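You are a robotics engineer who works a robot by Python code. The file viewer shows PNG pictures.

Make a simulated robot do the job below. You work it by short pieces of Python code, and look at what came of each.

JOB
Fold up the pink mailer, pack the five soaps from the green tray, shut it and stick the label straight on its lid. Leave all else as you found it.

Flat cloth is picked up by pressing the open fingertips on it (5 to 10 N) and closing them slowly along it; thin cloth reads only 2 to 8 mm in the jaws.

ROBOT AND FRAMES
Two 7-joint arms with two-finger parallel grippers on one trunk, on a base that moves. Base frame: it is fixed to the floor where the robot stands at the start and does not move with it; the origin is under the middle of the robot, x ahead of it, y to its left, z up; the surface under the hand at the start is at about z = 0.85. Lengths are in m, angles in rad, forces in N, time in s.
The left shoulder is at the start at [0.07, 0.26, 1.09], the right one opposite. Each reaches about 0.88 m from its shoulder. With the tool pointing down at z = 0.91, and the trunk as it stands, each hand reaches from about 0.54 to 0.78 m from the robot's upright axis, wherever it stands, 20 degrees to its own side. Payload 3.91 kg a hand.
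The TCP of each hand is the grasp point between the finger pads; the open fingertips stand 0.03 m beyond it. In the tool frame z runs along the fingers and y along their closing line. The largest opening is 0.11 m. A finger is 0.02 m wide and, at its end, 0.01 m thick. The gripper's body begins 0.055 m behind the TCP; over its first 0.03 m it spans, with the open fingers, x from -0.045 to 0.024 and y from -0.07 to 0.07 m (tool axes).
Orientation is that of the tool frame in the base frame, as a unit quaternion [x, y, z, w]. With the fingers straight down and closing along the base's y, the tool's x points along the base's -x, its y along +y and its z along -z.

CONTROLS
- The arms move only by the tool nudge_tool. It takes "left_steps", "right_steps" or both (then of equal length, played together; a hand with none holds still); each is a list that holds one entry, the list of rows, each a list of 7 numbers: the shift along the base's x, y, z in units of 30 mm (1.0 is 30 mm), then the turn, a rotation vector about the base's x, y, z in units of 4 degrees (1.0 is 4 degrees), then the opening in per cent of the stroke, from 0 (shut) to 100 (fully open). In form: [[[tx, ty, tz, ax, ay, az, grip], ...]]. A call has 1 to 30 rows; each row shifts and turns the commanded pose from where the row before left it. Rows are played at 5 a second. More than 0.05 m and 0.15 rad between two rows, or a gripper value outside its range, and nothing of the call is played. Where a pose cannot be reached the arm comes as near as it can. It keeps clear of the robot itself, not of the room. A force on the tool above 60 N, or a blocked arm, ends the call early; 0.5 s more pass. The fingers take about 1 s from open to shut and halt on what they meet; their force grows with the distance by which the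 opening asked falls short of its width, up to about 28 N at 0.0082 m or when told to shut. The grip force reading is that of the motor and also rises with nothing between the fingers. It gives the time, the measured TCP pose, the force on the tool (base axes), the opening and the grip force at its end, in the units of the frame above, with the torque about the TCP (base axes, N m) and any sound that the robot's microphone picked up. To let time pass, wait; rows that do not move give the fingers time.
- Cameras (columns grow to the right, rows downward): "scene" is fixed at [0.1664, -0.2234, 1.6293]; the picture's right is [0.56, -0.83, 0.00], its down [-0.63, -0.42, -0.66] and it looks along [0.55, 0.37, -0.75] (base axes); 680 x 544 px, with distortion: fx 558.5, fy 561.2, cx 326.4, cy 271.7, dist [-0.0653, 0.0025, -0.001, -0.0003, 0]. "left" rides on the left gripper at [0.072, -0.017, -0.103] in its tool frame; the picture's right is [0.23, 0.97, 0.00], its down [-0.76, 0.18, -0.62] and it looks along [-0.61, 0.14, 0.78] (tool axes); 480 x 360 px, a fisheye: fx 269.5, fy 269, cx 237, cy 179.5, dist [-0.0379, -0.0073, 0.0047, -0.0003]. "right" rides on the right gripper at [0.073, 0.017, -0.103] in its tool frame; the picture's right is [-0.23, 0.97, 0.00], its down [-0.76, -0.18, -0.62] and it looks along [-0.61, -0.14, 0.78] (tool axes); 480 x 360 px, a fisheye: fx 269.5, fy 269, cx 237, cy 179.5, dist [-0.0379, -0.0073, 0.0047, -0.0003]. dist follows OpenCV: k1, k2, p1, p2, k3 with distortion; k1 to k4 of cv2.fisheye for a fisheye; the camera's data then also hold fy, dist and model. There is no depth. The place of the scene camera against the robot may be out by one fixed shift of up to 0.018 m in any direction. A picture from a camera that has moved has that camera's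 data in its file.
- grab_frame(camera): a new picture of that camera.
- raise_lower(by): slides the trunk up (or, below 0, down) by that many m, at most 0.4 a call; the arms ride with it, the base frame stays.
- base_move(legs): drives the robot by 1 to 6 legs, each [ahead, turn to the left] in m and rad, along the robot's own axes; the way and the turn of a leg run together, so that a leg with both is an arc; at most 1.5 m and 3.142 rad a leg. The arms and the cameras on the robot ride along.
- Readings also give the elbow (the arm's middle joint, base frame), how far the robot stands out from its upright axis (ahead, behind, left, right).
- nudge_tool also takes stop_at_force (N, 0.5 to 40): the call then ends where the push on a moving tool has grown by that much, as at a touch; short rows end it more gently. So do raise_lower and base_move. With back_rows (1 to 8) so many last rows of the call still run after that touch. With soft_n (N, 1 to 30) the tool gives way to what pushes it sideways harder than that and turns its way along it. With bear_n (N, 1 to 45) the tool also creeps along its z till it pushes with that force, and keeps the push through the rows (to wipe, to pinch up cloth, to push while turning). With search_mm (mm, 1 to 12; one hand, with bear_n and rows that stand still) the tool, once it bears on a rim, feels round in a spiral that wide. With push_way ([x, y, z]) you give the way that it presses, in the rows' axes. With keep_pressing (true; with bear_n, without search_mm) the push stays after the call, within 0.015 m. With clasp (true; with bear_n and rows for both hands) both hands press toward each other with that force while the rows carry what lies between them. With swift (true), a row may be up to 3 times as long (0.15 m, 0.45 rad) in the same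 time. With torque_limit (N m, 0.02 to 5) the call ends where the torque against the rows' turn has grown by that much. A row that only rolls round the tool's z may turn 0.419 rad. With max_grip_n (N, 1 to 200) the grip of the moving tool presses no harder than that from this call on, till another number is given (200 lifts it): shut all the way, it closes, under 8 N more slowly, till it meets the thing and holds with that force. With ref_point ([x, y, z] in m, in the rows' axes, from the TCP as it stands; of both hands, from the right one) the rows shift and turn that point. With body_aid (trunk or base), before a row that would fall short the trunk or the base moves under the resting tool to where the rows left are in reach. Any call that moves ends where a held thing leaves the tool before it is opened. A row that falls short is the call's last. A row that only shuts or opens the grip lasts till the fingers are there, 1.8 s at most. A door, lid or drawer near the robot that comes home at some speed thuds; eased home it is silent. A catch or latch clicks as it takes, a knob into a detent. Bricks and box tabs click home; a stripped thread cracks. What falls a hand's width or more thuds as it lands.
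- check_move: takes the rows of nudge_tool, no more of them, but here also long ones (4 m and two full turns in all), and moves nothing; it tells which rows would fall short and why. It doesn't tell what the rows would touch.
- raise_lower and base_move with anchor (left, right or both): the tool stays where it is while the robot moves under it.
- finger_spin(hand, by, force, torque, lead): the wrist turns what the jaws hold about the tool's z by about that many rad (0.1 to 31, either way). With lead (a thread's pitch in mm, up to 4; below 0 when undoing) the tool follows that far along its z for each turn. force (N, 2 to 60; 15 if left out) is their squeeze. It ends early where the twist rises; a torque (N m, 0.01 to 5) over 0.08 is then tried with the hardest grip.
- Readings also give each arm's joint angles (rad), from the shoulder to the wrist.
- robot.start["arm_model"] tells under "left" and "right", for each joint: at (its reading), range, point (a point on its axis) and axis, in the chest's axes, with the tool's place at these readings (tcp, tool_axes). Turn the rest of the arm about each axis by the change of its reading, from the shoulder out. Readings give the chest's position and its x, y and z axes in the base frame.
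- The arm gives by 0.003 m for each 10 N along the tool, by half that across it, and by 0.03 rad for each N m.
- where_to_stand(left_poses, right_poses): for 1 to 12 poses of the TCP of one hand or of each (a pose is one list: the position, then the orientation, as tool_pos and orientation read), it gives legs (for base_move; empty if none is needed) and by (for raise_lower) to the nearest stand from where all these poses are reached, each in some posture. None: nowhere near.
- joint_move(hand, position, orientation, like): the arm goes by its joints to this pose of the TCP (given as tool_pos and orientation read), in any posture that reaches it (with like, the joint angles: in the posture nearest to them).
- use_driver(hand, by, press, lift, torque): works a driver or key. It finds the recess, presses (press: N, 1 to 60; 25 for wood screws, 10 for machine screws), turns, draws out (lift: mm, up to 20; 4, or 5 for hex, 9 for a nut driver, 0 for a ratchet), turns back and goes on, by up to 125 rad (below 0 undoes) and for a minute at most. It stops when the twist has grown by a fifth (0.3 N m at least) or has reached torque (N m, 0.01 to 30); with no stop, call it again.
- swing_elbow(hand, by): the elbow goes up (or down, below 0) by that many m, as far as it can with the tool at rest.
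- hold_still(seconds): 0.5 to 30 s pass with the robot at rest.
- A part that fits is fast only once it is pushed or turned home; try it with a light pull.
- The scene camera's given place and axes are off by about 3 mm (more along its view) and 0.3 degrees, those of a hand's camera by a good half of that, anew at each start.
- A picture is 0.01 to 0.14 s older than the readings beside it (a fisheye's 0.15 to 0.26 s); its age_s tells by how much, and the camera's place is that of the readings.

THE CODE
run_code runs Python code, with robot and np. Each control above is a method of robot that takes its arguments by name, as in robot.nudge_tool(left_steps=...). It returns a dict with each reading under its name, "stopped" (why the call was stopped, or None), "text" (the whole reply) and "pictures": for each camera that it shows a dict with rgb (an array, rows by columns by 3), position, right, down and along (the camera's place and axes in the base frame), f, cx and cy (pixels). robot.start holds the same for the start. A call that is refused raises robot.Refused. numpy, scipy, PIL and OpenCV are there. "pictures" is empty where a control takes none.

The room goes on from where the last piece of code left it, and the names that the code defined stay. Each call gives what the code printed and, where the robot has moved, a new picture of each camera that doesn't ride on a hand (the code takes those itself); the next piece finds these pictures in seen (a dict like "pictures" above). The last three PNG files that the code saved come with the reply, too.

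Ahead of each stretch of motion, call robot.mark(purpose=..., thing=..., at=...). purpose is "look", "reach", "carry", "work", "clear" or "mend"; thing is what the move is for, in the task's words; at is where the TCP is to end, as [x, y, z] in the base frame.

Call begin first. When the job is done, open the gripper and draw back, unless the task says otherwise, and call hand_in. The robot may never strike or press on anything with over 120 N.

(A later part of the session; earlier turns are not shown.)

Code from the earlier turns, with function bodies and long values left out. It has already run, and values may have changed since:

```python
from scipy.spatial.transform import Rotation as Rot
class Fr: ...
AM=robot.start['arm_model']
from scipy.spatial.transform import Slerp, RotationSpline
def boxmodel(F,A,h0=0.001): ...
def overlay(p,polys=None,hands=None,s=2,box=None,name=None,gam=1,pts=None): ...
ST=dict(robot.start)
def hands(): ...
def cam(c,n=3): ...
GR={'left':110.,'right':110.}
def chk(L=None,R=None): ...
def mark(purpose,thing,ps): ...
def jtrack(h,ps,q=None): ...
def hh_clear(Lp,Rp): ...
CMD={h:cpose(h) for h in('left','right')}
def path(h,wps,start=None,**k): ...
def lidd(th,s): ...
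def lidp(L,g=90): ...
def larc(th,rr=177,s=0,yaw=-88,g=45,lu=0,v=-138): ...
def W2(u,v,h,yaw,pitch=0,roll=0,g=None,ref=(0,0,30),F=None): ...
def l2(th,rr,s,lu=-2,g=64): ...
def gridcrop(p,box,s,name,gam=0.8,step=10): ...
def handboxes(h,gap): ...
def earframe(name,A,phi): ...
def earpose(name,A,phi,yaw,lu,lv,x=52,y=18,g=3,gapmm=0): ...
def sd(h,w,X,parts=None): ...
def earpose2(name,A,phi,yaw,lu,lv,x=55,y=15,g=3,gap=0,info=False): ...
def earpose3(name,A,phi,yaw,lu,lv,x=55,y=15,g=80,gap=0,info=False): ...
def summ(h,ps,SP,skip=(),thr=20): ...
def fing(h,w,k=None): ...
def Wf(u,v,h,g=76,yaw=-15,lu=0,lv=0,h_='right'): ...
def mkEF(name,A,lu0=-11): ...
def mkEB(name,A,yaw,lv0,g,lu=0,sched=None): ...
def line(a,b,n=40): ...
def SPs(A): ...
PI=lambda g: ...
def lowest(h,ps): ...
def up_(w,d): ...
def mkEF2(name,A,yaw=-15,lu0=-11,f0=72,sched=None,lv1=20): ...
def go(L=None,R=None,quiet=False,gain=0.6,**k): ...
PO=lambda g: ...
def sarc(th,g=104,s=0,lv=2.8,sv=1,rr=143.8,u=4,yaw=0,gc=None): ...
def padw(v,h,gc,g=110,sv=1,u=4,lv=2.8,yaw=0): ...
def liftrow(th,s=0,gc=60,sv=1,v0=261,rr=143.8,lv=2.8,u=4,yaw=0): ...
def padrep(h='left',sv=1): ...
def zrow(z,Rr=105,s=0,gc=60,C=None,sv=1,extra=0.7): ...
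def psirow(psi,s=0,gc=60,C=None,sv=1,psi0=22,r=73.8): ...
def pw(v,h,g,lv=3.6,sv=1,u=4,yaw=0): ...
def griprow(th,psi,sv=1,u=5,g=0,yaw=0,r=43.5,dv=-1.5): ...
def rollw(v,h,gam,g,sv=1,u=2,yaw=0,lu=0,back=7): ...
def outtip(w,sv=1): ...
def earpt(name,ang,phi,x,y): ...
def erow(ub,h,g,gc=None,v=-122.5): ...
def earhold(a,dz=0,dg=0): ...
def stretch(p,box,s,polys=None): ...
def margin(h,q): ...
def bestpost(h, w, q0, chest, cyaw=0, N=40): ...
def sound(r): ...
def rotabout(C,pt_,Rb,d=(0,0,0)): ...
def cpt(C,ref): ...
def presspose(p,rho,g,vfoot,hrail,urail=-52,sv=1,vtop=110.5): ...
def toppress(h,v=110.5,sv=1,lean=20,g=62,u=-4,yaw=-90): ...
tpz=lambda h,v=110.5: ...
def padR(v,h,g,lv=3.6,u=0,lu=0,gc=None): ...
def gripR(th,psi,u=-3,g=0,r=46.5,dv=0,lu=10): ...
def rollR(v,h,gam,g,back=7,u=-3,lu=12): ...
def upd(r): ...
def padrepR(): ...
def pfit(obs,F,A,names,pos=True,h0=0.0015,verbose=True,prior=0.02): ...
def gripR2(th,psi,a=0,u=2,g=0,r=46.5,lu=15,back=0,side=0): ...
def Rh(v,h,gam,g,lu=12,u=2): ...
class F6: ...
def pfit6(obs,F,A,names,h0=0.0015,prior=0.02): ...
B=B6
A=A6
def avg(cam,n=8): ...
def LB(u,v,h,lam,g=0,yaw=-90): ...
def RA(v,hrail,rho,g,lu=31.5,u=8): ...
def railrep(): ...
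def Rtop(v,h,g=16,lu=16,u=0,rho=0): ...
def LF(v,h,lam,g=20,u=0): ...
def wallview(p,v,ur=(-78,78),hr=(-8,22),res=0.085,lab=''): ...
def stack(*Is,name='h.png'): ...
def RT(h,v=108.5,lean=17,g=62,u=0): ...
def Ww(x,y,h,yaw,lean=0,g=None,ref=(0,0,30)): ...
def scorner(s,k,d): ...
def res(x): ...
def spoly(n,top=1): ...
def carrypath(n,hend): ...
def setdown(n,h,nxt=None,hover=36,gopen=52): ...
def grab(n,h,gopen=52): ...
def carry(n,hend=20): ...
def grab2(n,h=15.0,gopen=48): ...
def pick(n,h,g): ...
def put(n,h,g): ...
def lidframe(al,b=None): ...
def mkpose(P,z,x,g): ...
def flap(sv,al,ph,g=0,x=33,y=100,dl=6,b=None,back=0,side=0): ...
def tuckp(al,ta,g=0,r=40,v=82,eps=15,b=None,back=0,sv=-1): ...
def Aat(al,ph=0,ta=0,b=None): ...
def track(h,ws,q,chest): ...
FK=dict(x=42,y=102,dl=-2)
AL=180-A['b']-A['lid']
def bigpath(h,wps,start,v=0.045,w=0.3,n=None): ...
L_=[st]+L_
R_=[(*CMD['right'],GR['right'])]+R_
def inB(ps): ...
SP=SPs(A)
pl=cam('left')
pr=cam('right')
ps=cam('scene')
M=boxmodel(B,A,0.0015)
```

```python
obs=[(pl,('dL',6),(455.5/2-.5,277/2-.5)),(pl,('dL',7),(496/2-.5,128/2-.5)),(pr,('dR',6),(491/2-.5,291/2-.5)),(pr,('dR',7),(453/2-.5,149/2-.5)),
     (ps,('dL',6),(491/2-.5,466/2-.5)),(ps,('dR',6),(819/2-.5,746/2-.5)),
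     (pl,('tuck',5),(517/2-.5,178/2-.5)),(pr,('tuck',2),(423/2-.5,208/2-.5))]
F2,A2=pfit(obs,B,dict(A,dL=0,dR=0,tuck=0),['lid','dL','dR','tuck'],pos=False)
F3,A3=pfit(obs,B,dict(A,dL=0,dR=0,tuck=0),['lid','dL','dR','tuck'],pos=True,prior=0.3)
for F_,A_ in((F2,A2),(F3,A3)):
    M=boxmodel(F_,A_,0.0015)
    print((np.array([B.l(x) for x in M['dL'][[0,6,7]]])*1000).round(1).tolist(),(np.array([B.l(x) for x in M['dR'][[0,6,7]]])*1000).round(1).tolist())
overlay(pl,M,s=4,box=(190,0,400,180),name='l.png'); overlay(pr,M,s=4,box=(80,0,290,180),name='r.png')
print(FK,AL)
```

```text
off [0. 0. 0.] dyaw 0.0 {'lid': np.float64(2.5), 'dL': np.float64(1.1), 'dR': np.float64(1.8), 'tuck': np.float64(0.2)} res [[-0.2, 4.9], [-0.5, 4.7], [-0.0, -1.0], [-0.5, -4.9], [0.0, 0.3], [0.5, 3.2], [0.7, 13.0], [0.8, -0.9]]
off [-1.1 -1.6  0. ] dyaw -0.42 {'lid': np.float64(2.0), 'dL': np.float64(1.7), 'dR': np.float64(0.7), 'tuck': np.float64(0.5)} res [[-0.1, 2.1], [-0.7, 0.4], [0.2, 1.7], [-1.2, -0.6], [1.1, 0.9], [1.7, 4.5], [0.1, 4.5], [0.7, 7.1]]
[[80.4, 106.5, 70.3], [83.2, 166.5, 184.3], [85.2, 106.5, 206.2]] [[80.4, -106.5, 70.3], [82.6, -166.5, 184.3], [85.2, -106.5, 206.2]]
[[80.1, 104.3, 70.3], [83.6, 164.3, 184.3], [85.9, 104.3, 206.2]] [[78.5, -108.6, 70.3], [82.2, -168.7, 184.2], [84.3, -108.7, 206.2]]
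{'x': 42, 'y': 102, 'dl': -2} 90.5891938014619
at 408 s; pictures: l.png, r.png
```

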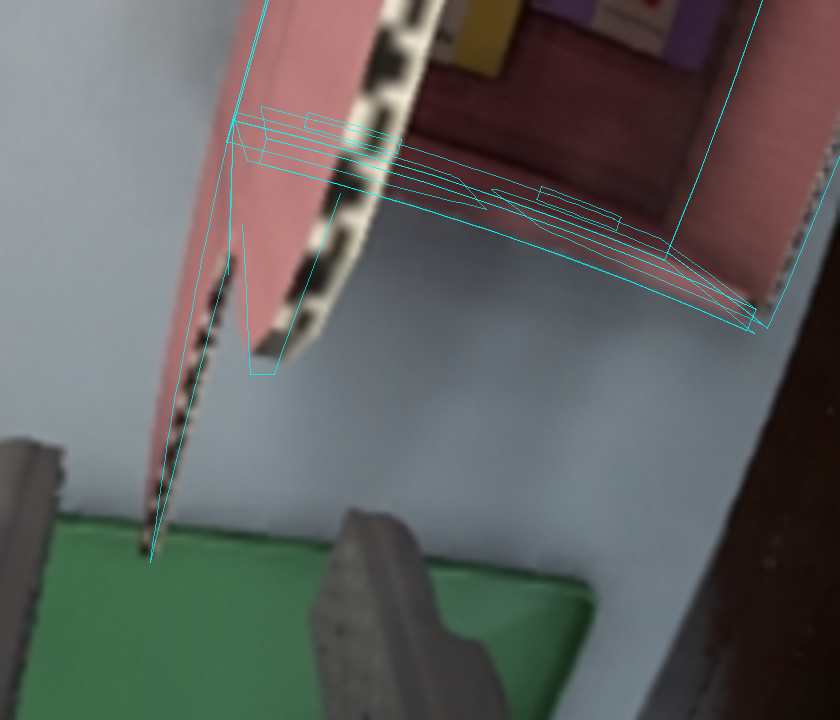

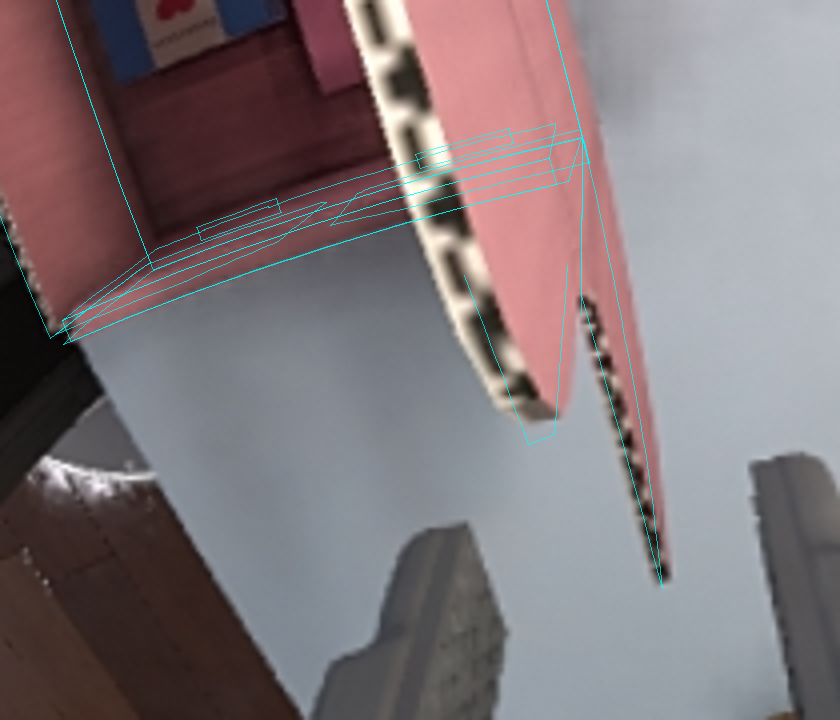

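```python
o=B.w(np.array([-0.0003,-0.001,0])); B=Fr(o[0],o[1],B.yaw-np.radians(0.15))
AL=92.0; A=dict(A,lid=180-AL-A['b'])
L_=path('left',[flap(1,AL,1.2,g=22,**FK)],n=6); R_=path('right',[flap(-1,AL,1.2,g=22,**FK)],n=6)
L_=L_+[(L_[-1][0],L_[-1][1],0)]; R_=R_+[(R_[-1][0],R_[-1][1],0)]
inB(L_)
SP=SPs(A); print(summ('left',L_[:-1],SP),summ('right',R_[:-1],SP))
assert 'every row' in chk(L_,R_)['text']
mark('reach','dust flaps of the pink mailer',L_)
go(L_,R_,gain=0,max_grip_n=200)
pl=cam('left'); pr=cam('right')
M=boxmodel(B,A,0.0015)
overlay(pl,M,s=2,name='l.png'); overlay(pr,M,s=2,name='r.png')
```

```text
[ 81.  148.1 202. ] [-0.01  0.04 -1.  ] [ 0.   -1.   -0.04] 36.7
[ 81.4 148.2 195.8] [-0.02  0.04 -1.  ] [ 0.   -1.   -0.04] 33.7
[ 81.9 148.3 188. ] [-0.02  0.04 -1.  ] [ 0.01 -1.   -0.04] 30.0
[ 82.4 148.4 180.2] [-0.03  0.04 -1.  ] [ 0.01 -1.   -0.04] 26.3
[ 82.8 148.5 174. ] [-0.03  0.04 -1.  ] [ 0.02 -1.   -0.04] 23.3
[ 83.  148.5 171.3] [-0.04  0.03 -1.  ] [ 0.02 -1.   -0.04] 22.0
[ 83.  148.5 171.3] [-0.04  0.03 -1.  ] [ 0.02 -1.   -0.04] 0
{'dL': (9.9, 'tip', 5), 'tuck': (11.6, 'cam', 5)} {'dR': (9.9, 'tip', 5), 'tuck': (11.6, 'cam', 5)}
check 7 rows: every row is in reach
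left vs plan [-1.3  0.3 -0.4]
right vs plan [-1.5  0.8 -1. ]
L tip[ 81.7 148.8 170.8] yaw 91.2 lu -2.0 lv -1.9 gap 2.4 gf 28.4 F[ 0.1 -0.3  0.4] T[-0.01 -0.16  0.02] q[ 1.72  0.25 -2.22  1.36 -1.05  0.27 -2.23]
R tip[  81.5 -147.5  170.2] yaw -91.1 lu -2.1 lv 1.7 gap 2.1 gf 28.3 F[ 0.8 -0.1 -0.3] T[-0.07 -0.02 -0.01] q[ 1.77  0.07 -2.23  1.58 -0.95  0.23 -1.38]
  | stops so far: 1, the hardest at 68 N
t 410.0 chest z 1.3932
at 410 s; pictures: scene, l.png, r.png
```

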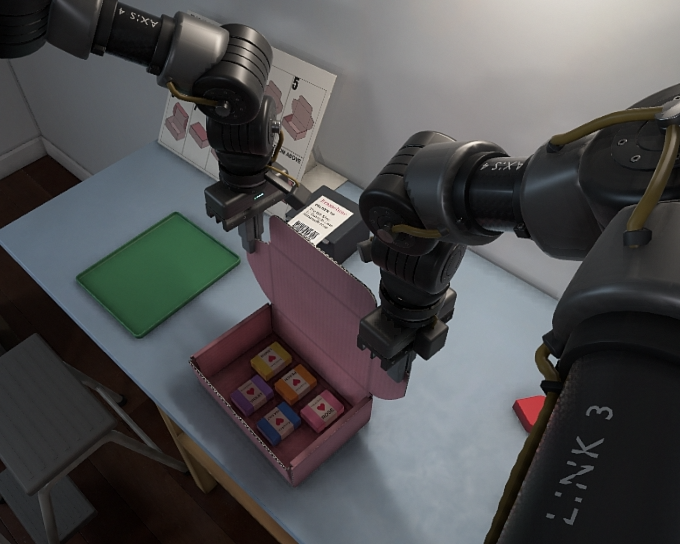

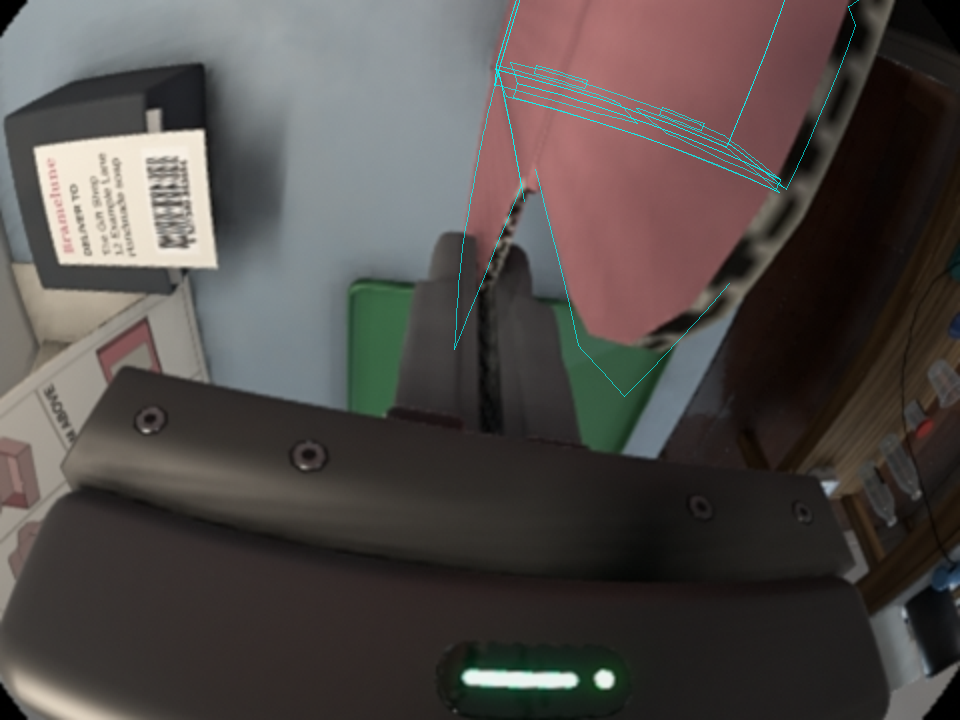

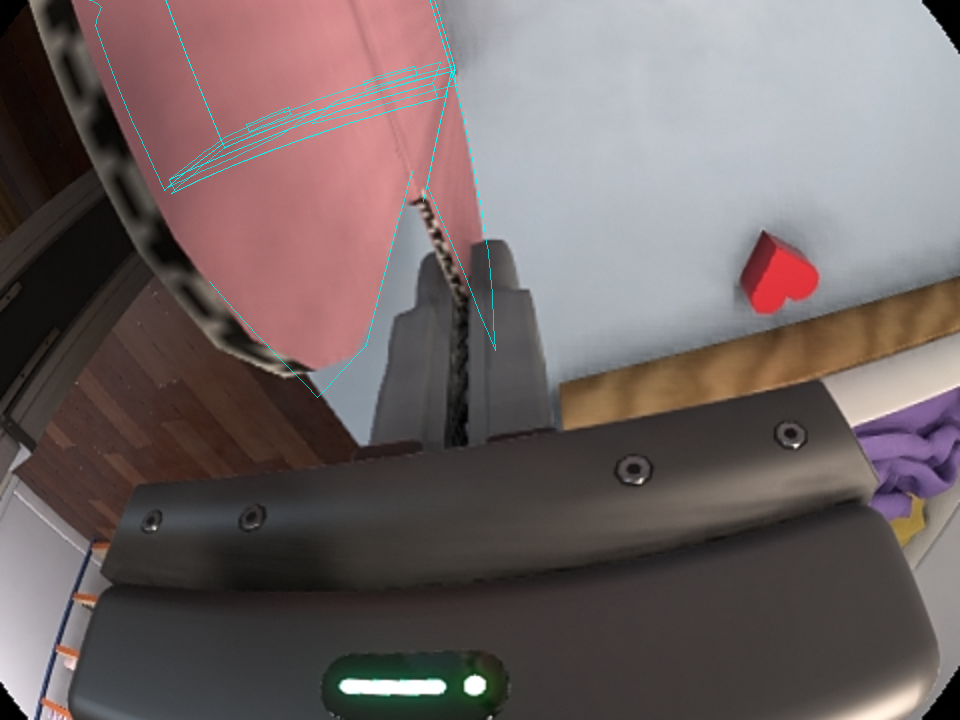

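```python
N=18; wt=np.ones(N); wt[0]=wt[-1]=0.4; wt[1]=wt[-2]=0.8; ph=1.2+(95-1.2)*np.cumsum(wt)/wt.sum()
def offs(h,ps,p0):
    dp=CMD[h][0]-p0[0]; dR=CMD[h][1]@p0[1].T; print(h,'cmd off',(dp@B.R*1000).round(1),np.degrees(Rot.from_matrix(dR).magnitude()).round(2))
offs('left',None,flap(1,AL,1.2,**FK)); offs('right',None,flap(-1,AL,1.2,**FK))
L_=[flap(1,AL,p,g=0,**FK) for p in ph]; R_=[flap(-1,AL,p,g=0,**FK) for p in ph]
for i in (5,11,17):
    SP=SPs(Aat(AL,ph[i])); print(round(ph[i]),summ('left',[L_[i]],SP,skip=('dL',)),summ('right',[R_[i]],SP,skip=('dR',)))
assert 'every row' in chk(L_,R_)['text']
mark('work','dust flaps of the pink mailer',L_)
r=go(L_,R_,gain=0,stop_at_force=22)
pl=cam('left'); pr=cam('right'); ps=cam('scene')
M=boxmodel(B,Aat(AL,95),0.0015)
overlay(pl,M,s=2,name='l.png'); overlay(pr,M,s=2,name='r.png'); overlay(ps,M,s=3,box=(150,170,450,510),name='s.png',gam=0.7)
```

```text
left cmd off [0. 0. 0.] 0.0
right cmd off [0. 0. 0.] 0.0
31 {'tuck': (17.1, 'cam', 0)} {'tuck': (17.1, 'cam', 0)}
65 {'tuck': (13.2, 'body2', 0)} {'tuck': (13.2, 'body2', 0)}
95 {'tuck': (3.4, 'body2', 0)} {'tuck': (3.4, 'body2', 0)}
check 18 rows: every row is in reach
left vs plan [-1.4 -0.4  0.3]
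right vs plan [ 0.7  0.7 -1.1]
L tip[ 40.6 101.8 172.7] yaw -175.3 lu -4.1 lv 0.1 gap 2.4 gf 27.7 F[-0.1 -5.1 -1. ] T[ 0.1   0.06 -0.34] q[ 1.61  0.31 -1.94  1.51 -1.26  0.12 -0.53]
R tip[  42.9 -101.4  171.4] yaw 175.3 lu -3.9 lv -0.1 gap 2.2 gf 27.7 F[ 0.6  5.2 -0.6] T[ 0.   -0.06  0.31] q[ 1.6   0.06 -1.92  1.54 -1.22  0.11  0.23]
  | stops so far: 1, the hardest at 68 N
t 414.2 chest z 1.3946
at 414 s; pictures: scene, l.png, r.png, s.png
```

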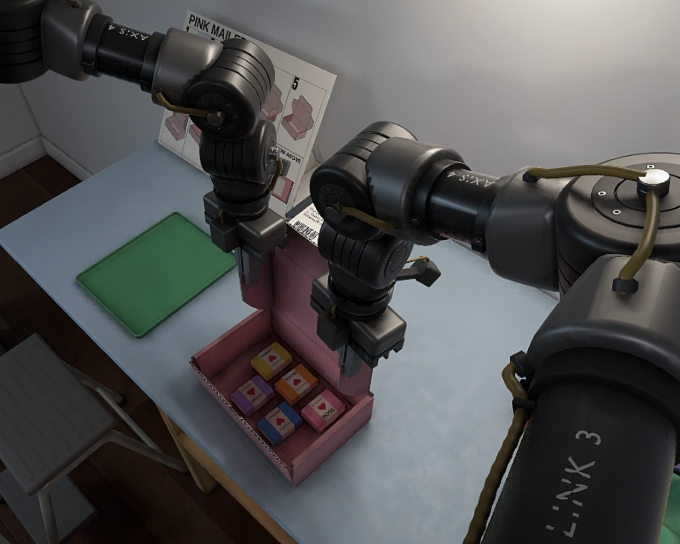

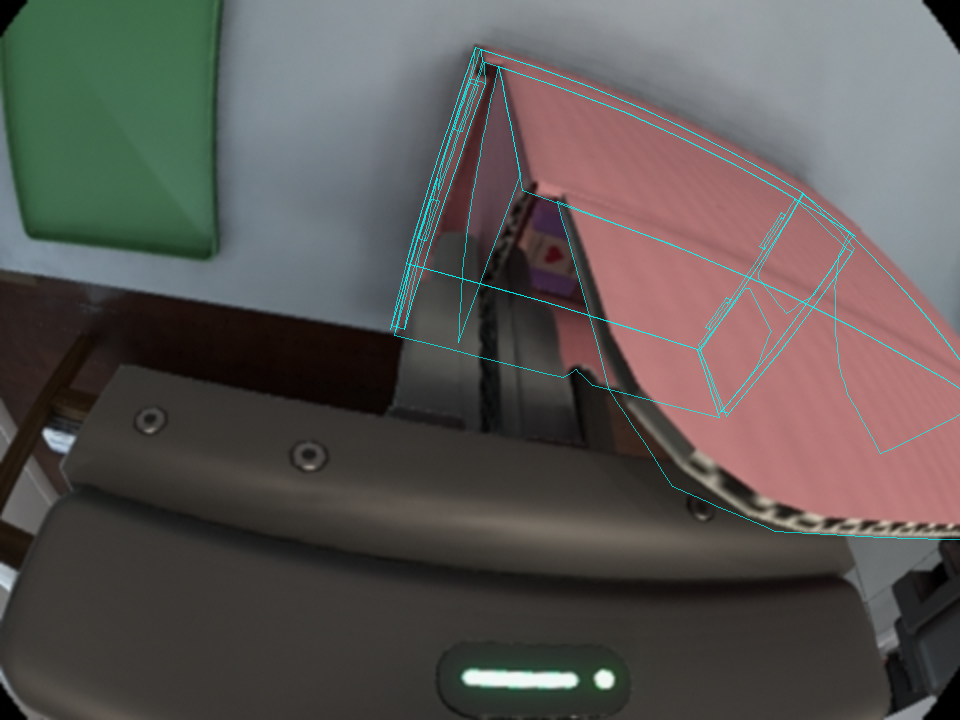

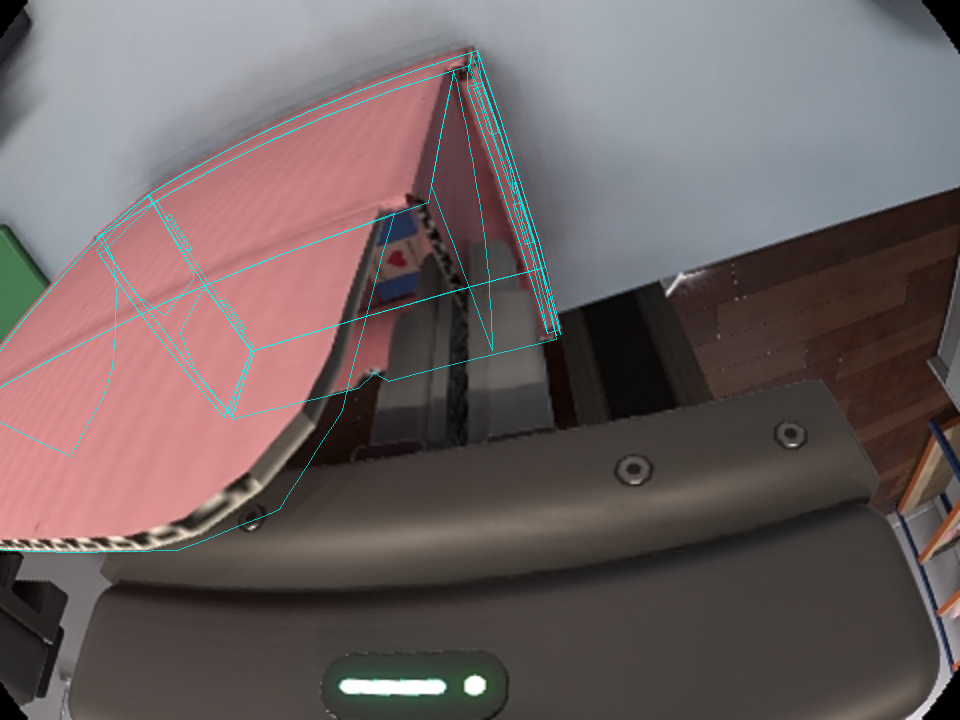

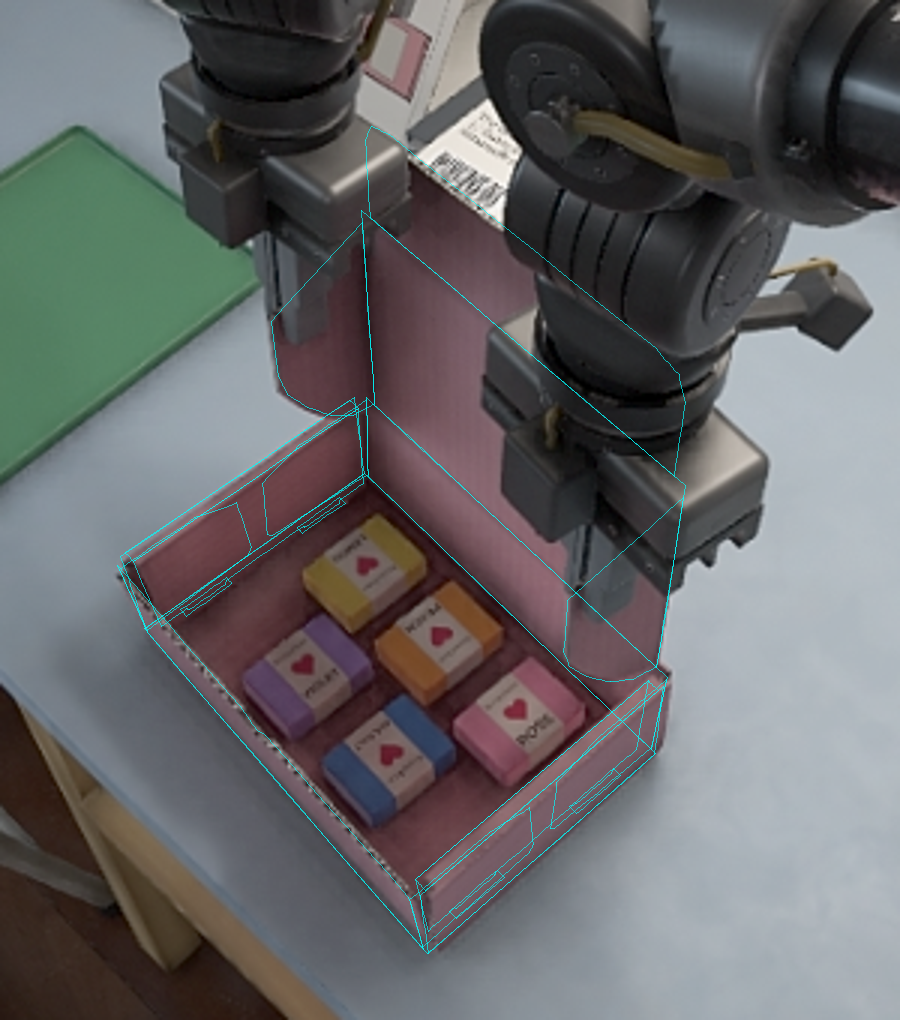

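```python
N=6; wt=np.ones(N); wt[0]=0.5; t=np.cumsum(wt)/wt.sum()
als=AL+(79-AL)*t; phs=95-1.5*t
L_=[flap(1,a,p,g=0,side=1.0*s,**FK) for a,p,s in zip(als,phs,t)]; R_=[flap(-1,a,p,g=0,side=1.0*s,**FK) for a,p,s in zip(als,phs,t)]
assert 'every row' in chk(L_,R_)['text']
mark('work','lid of the pink mailer',L_)
r=go(L_,R_,gain=0,stop_at_force=20)
pl=cam('left'); pr=cam('right'); ps=cam('scene')
M=boxmodel(B,Aat(79,93.5),0.0015)
overlay(pl,M,s=2,name='l.png'); overlay(pr,M,s=2,name='r.png'); overlay(ps,M,s=3,box=(150,170,450,510),name='s.png',gam=0.7)
```

```text
check 6 rows: every row is in reach
left vs plan [-2.5  0.9  0.4]
right vs plan [ 0.3  0.8 -0.2]
L tip[ 17.5 103.6 162.3] yaw -176.6 lu 9.1 lv -0.1 gap 2.4 gf 28.0 F[ 1.1 -2.6  1.6] T[ 0.11  0.03 -0.23] q[ 1.59  0.44 -1.95  1.85 -1.15 -0.22 -0.37]
R tip[  20.2 -101.6  160.8] yaw 176.5 lu 9.1 lv -0.4 gap 2.1 gf 28.2 F[ 0.3  2.5 -1.5] T[-0.04  0.1   0.22] q[ 1.61  0.   -1.96  1.77 -1.24 -0.19  0.48]
  | stops so far: 1, the hardest at 68 N
t 416.0 chest z 1.3937
at 416 s; pictures: scene, l.png, r.png, s.png
```

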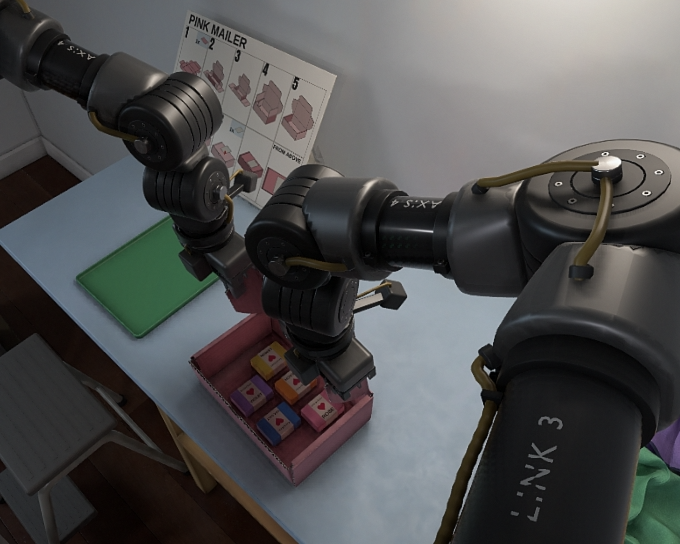

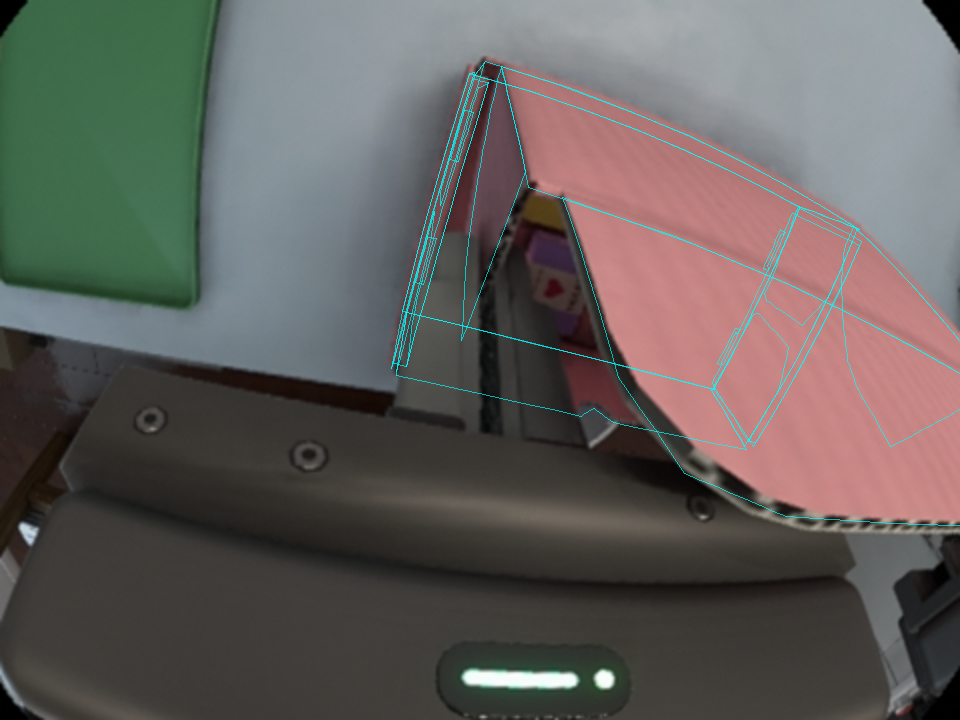

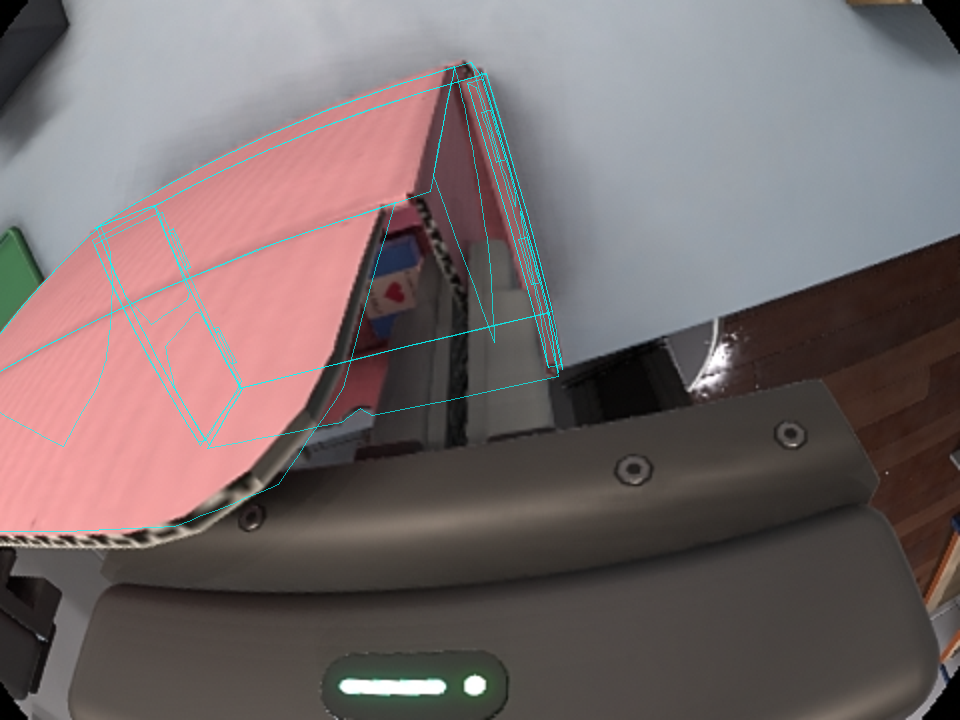

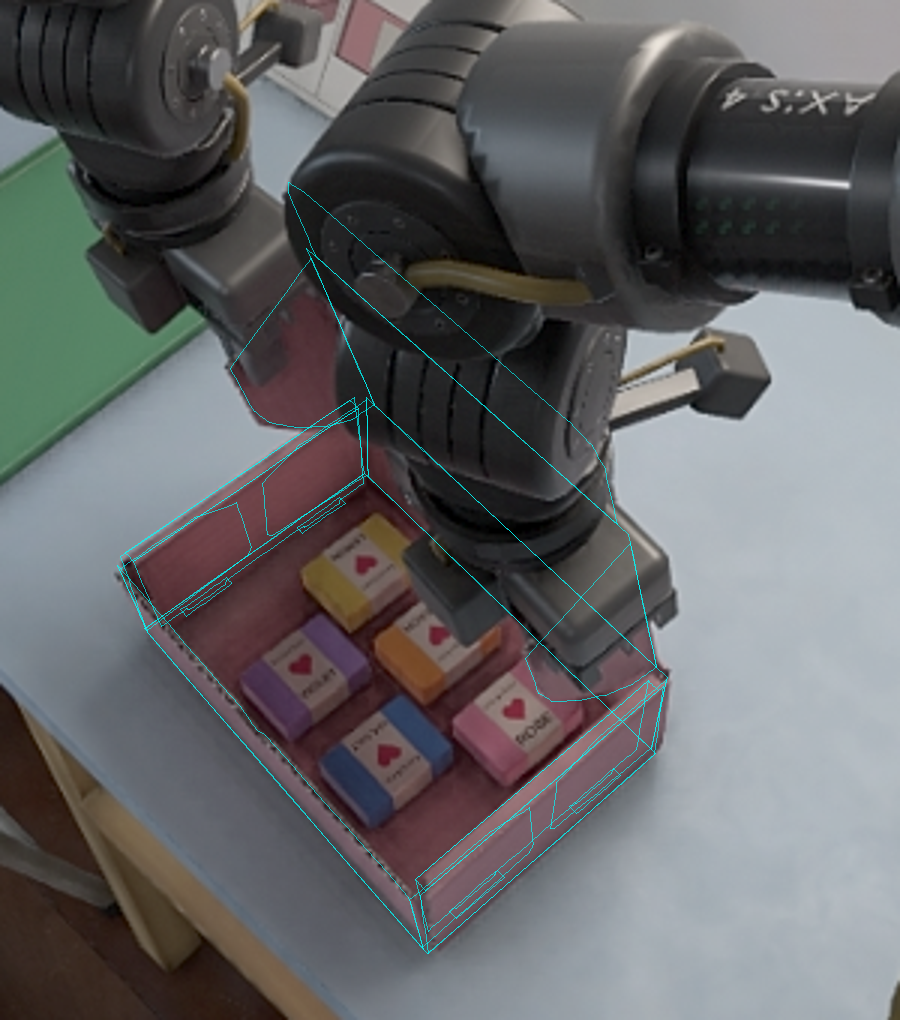

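```python
N=7; wt=np.ones(N); wt[0]=0.6; wt[-1]=0.5; t=np.cumsum(wt)/wt.sum()
als=79+(62-79)*t; phs=93.5-1.5*t
L_=[flap(1,a,p,g=0,side=1.0+0.5*s,**FK) for a,p,s in zip(als,phs,t)]; R_=[flap(-1,a,p,g=0,side=1.0+0.5*s,**FK) for a,p,s in zip(als,phs,t)]
assert 'every row' in chk(L_,R_)['text']
mark('work','lid of the pink mailer',L_)
r=go(L_,R_,gain=0,stop_at_force=15)
pl=cam('left'); pr=cam('right'); ps=cam('scene')
M=boxmodel(B,Aat(62,92),0.0015)
overlay(pl,M,s=2,name='l.png'); overlay(pr,M,s=2,name='r.png'); overlay(ps,M,s=3,box=(150,170,450,510),name='s.png',gam=0.7)
```

```text
check 7 rows: every row is in reach
left vs plan [-2.2  0.8  0.9]
right vs plan [ 0.4  0.7 -0.6]
L tip[ -6.6 104.  140.4] yaw -178.0 lu 26.1 lv -0.2 gap 2.4 gf 27.4 F[ 0.4 -2.7 -0.6] T[ 0.07  0.07 -0.16] q[ 1.49  0.53 -2.    2.1  -1.03 -0.73 -0.32]
R tip[  -4.3 -102.4  139.2] yaw 177.9 lu 25.5 lv -0.2 gap 2.1 gf 28.2 F[0.5 2.7 1. ] T[-0.02  0.16  0.16] q[ 1.6  -0.22 -2.15  1.9  -1.33 -0.47  0.88]
  | stops so far: 1, the hardest at 68 N
t 418.3 chest z 1.3933
at 418 s; pictures: scene, l.png, r.png, s.png
```

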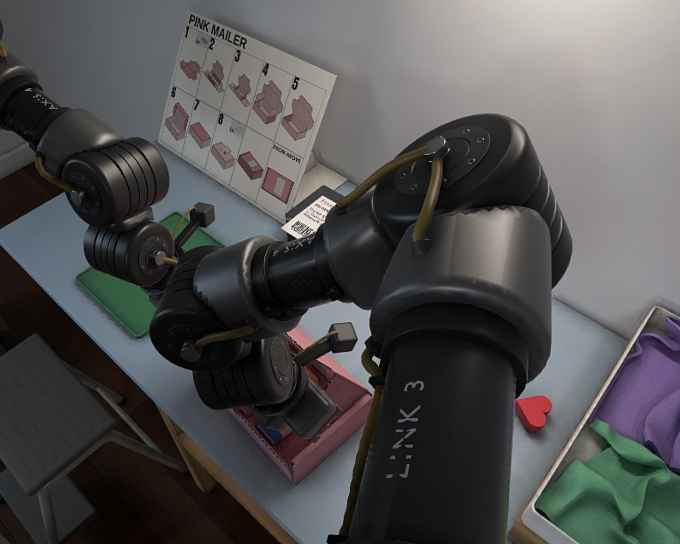

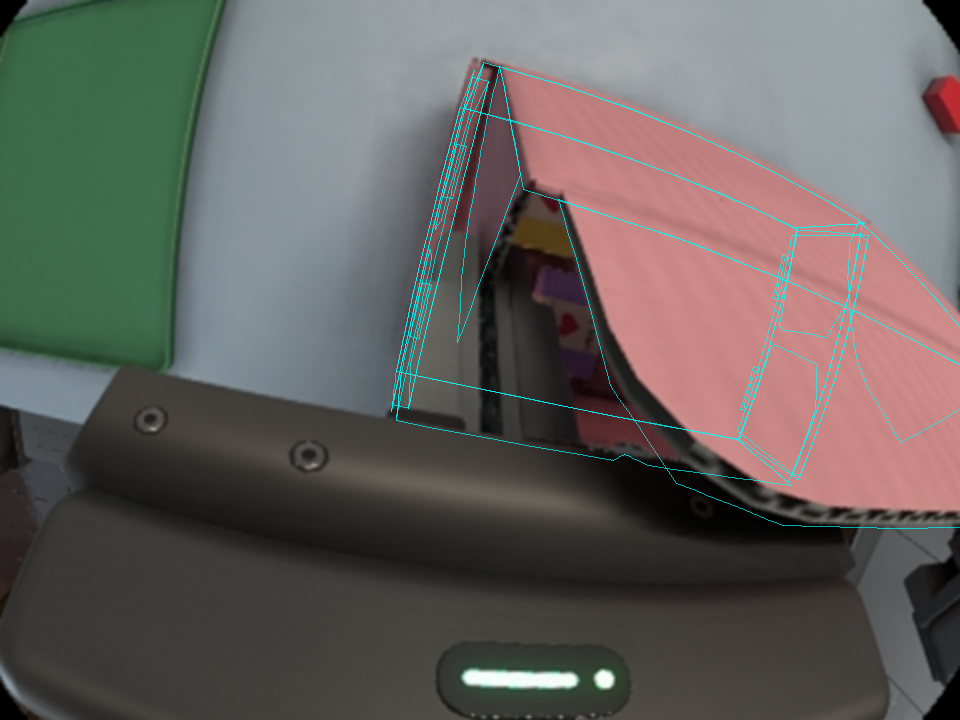

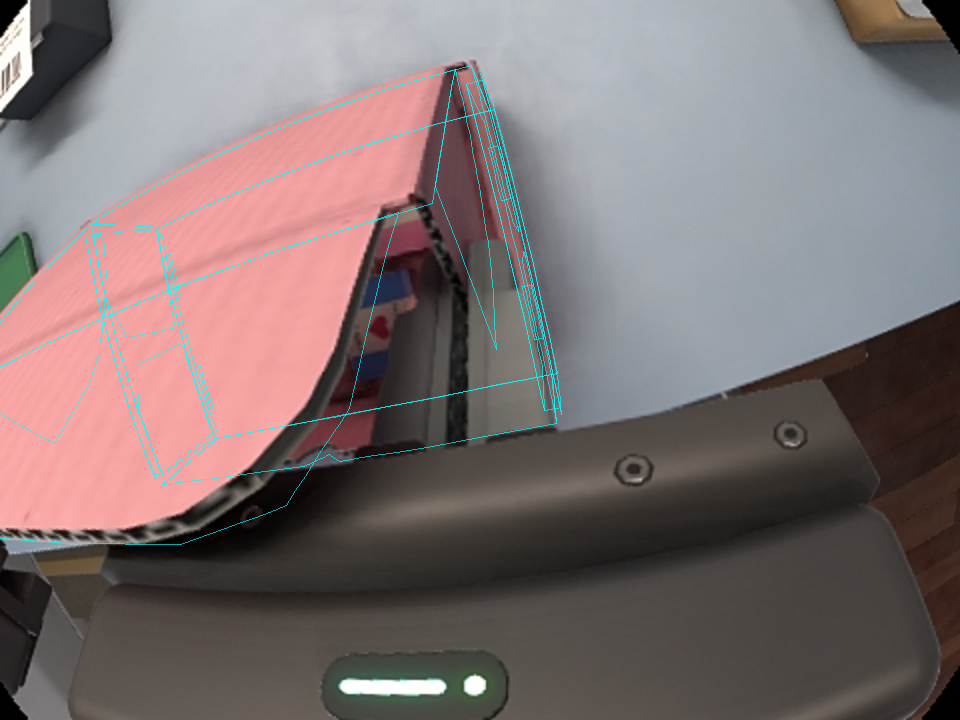

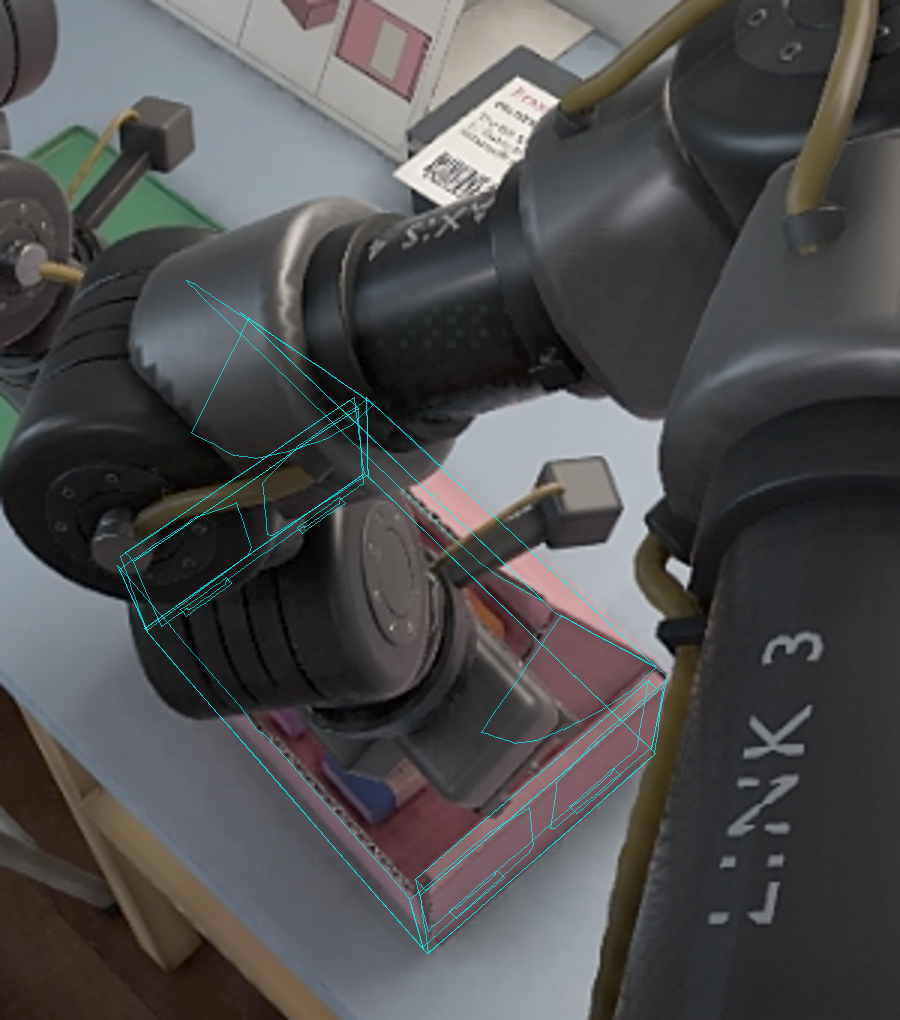

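```python
A62=Aat(62,90); SP=SPs(A62)
TK=dict(r=42,v=82,eps=8)
def blend(a,b,t,dp=(0,0,0),g=None):
    R=Slerp([0,1],Rot.from_matrix([a[1],b[1]]))(t).as_matrix()
    ta=a[0]+a[1][:,2]*0.03; tb=b[0]+b[1][:,2]*0.03
    return (ta*(1-t)+tb*t+B.R@np.array(dp)/1000-R[:,2]*0.03,R,g)
H,yy,n=lidframe(62)
w1=flap(-1,62,92,g=22,side=0,**FK)
w2=flap(-1,62,92,g=24,back=30,side=-1,**FK)
wE=tuckp(62,0,g=36,back=36,**TK)
w3=blend(w2,wE,0.12,dp=np.array([0,-22,0])+yy*6+n*6,g=26)
w4=blend(w2,wE,0.5,dp=np.array([0,-38,0])+n*6,g=30)
w5=blend(w2,wE,0.85,dp=np.array([0,-16,0]),g=34)
R_=[(CMD['right'][0],CMD['right'][1],22)]+bigpath('right',[w2,w3,w4,w5,wE],start=(CMD['right'][0],CMD['right'][1],22),v=0.022,w=0.22)
inB(R_)
print(summ('right',R_[1:],SP,thr=25))
print(hh_clear([(*CMD['left'],2)]*len(R_),R_))
c=chk(None,R_)
q,e=jtrack('right',R_); print(q,e,margin('right',q).round(2))
ws=[tuckp(a,t,**TK) for a,t in [(62,0),(58,35),(50,70),(38,92),(28,99),(22,99)]]
for x in track('right',[wE]+ws,q,np.array(ST['chest position'])): print(x)
print(np.array(AM['right']['range']).round(2).tolist())
```

```text
[  -4.6 -103.5  139.7] [ 0.44  0.   -0.9 ] [ 0.9  -0.03  0.44] 22
[  -8.1 -104.   147.6] [ 0.44  0.   -0.9 ] [ 0.9  -0.03  0.44] 22.5
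[ -15.3 -105.5  162.3] [ 0.44  0.   -0.9 ] [ 0.9  -0.03  0.44] 23.5
[ -22.6 -113.7  171.9] [ 0.38  0.07 -0.92] [ 0.92 -0.09  0.37] 24.9
[ -24.4 -130.7  177.3] [ 0.29  0.19 -0.94] [ 0.95 -0.16  0.26] 26.1
[ -23.1 -139.6  181.4] [ 0.19  0.33 -0.93] [ 0.97 -0.23  0.11] 27.1
[ -20.7 -147.   185.8] [ 0.09  0.47 -0.88] [ 0.96 -0.27 -0.04] 28.1
[ -18.2 -150.9  190.6] [ 0.01  0.6  -0.8 ] [ 0.94 -0.28 -0.2 ] 29.1
[ -16.6 -149.3  196.3] [-0.05  0.72 -0.69] [ 0.89 -0.27 -0.35] 30.1
[ -14.6 -144.7  202.8] [-0.1   0.82 -0.56] [ 0.83 -0.24 -0.5 ] 31.2
[ -11.7 -139.7  209.8] [-0.12  0.91 -0.41] [ 0.76 -0.18 -0.63] 32.3
[  -8.5 -134.6  216.8] [-0.13  0.96 -0.24] [ 0.67 -0.1  -0.73] 33.4
[  -6.2 -129.1  223.2] [-0.11  0.99 -0.07] [ 0.58  0.01 -0.82] 34.5
[  -5.4 -121.3  228. ] [-0.08  0.99  0.06] [ 0.5   0.1  -0.86] 35.6
[  -5.1 -117.6  230. ] [-0.07  0.99  0.12] [ 0.46  0.14 -0.87] 36.0
{'tuck': (8.0, 'body2', 0), 'dR': (8.4, 'tip', 0)}
(np.float64(93.3), 'body2', 'body2')
check 15 rows: every row is in reach
[ 0.75  0.77 -1.6   1.8   0.26  0.5   0.36] 0.0002 [1.9  1.17 0.97 0.71 1.21 1.51 2.64]
(np.float64(0.71), [0.8, 0.8, -1.7, 1.8, 0.4, 0.5, 0.4])
(np.float64(0.73), [0.9, 0.7, -1.8, 1.8, 0.4, 0.4, 0.4])
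(np.float64(0.7), [0.9, 0.7, -1.9, 1.8, 0.4, 0.4, -0.3])
(np.float64(0.64), [0.9, 0.6, -1.9, 1.8, 0.4, 0.3, -1.1])
(np.float64(0.62), [0.8, 0.6, -1.9, 1.7, 0.4, 0.3, -1.7])
(np.float64(0.66), [0.8, 0.6, -1.9, 1.7, 0.4, 0.3, -2.0])
(np.float64(0.73), [0.7, 0.6, -1.8, 1.6, 0.3, 0.3, -2.2])
[[-1.15, 2.97], [-0.4, 2.57], [-2.57, 2.57], [0.03, 2.51], [-1.47, 1.47], [-2.01, 2.01], [-3.0, 3.0]]
at 418 s; pictures: scene
```

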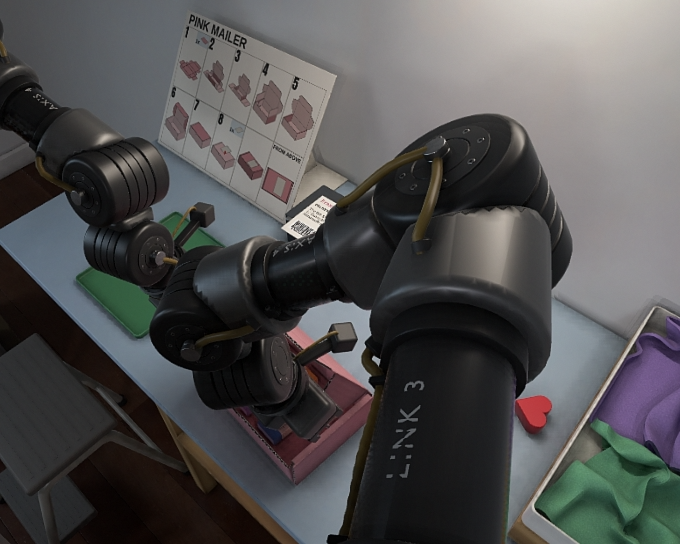

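```python
R_=[(CMD['right'][0],CMD['right'][1],22)]+path('right',[w2,w3,w4,w5,wE],start=(CMD['right'][0],CMD['right'][1],22),v=0.018,w=0.14)
print(len(R_),summ('right',R_[1:],SP,thr=25))
assert 'every row' in chk(None,R_)['text']
mark('reach','tuck flap of the pink mailer',R_)
r=go(None,R_,gain=1.0)
pl=cam('left'); pr=cam('right'); ps=cam('scene')
M=boxmodel(B,Aat(62,90),0.0015)
overlay(pl,M,s=2,name='l.png'); overlay(pr,M,s=2,name='r.png'); overlay(ps,M,s=3,box=(150,170,450,510),name='s.png',gam=0.7)
```

```text
20 {'tuck': (7.4, 'body2', 0), 'dR': (8.3, 'tip', 0)}
check 20 rows: every row is in reach
right vs plan [ 0.7 -0.8 -1.7]
L tip[ -4.8 105.2 139.5] yaw -177.8 lu 26.0 lv -0.4 gap 2.4 gf 28.0 F[ 0.8  0.1 -0.3] T[0.18 0.16 0.04] q[ 1.49  0.53 -2.    2.1  -1.03 -0.72 -0.32]
R tip[  -4.2 -118.5  228.4] yaw -87.5 lu -154.5 lv -82.0 gap 36.3 gf 0.2 F[-0.1  0.9 -0.2] T[ 0.02 -0.   -0.02] q[ 0.8   0.77 -1.68  1.8   0.33  0.49  0.39]
  | stops so far: 1, the hardest at 68 N
t 423.2 chest z 1.3928
at 423 s; pictures: scene, l.png, r.png, s.png
```

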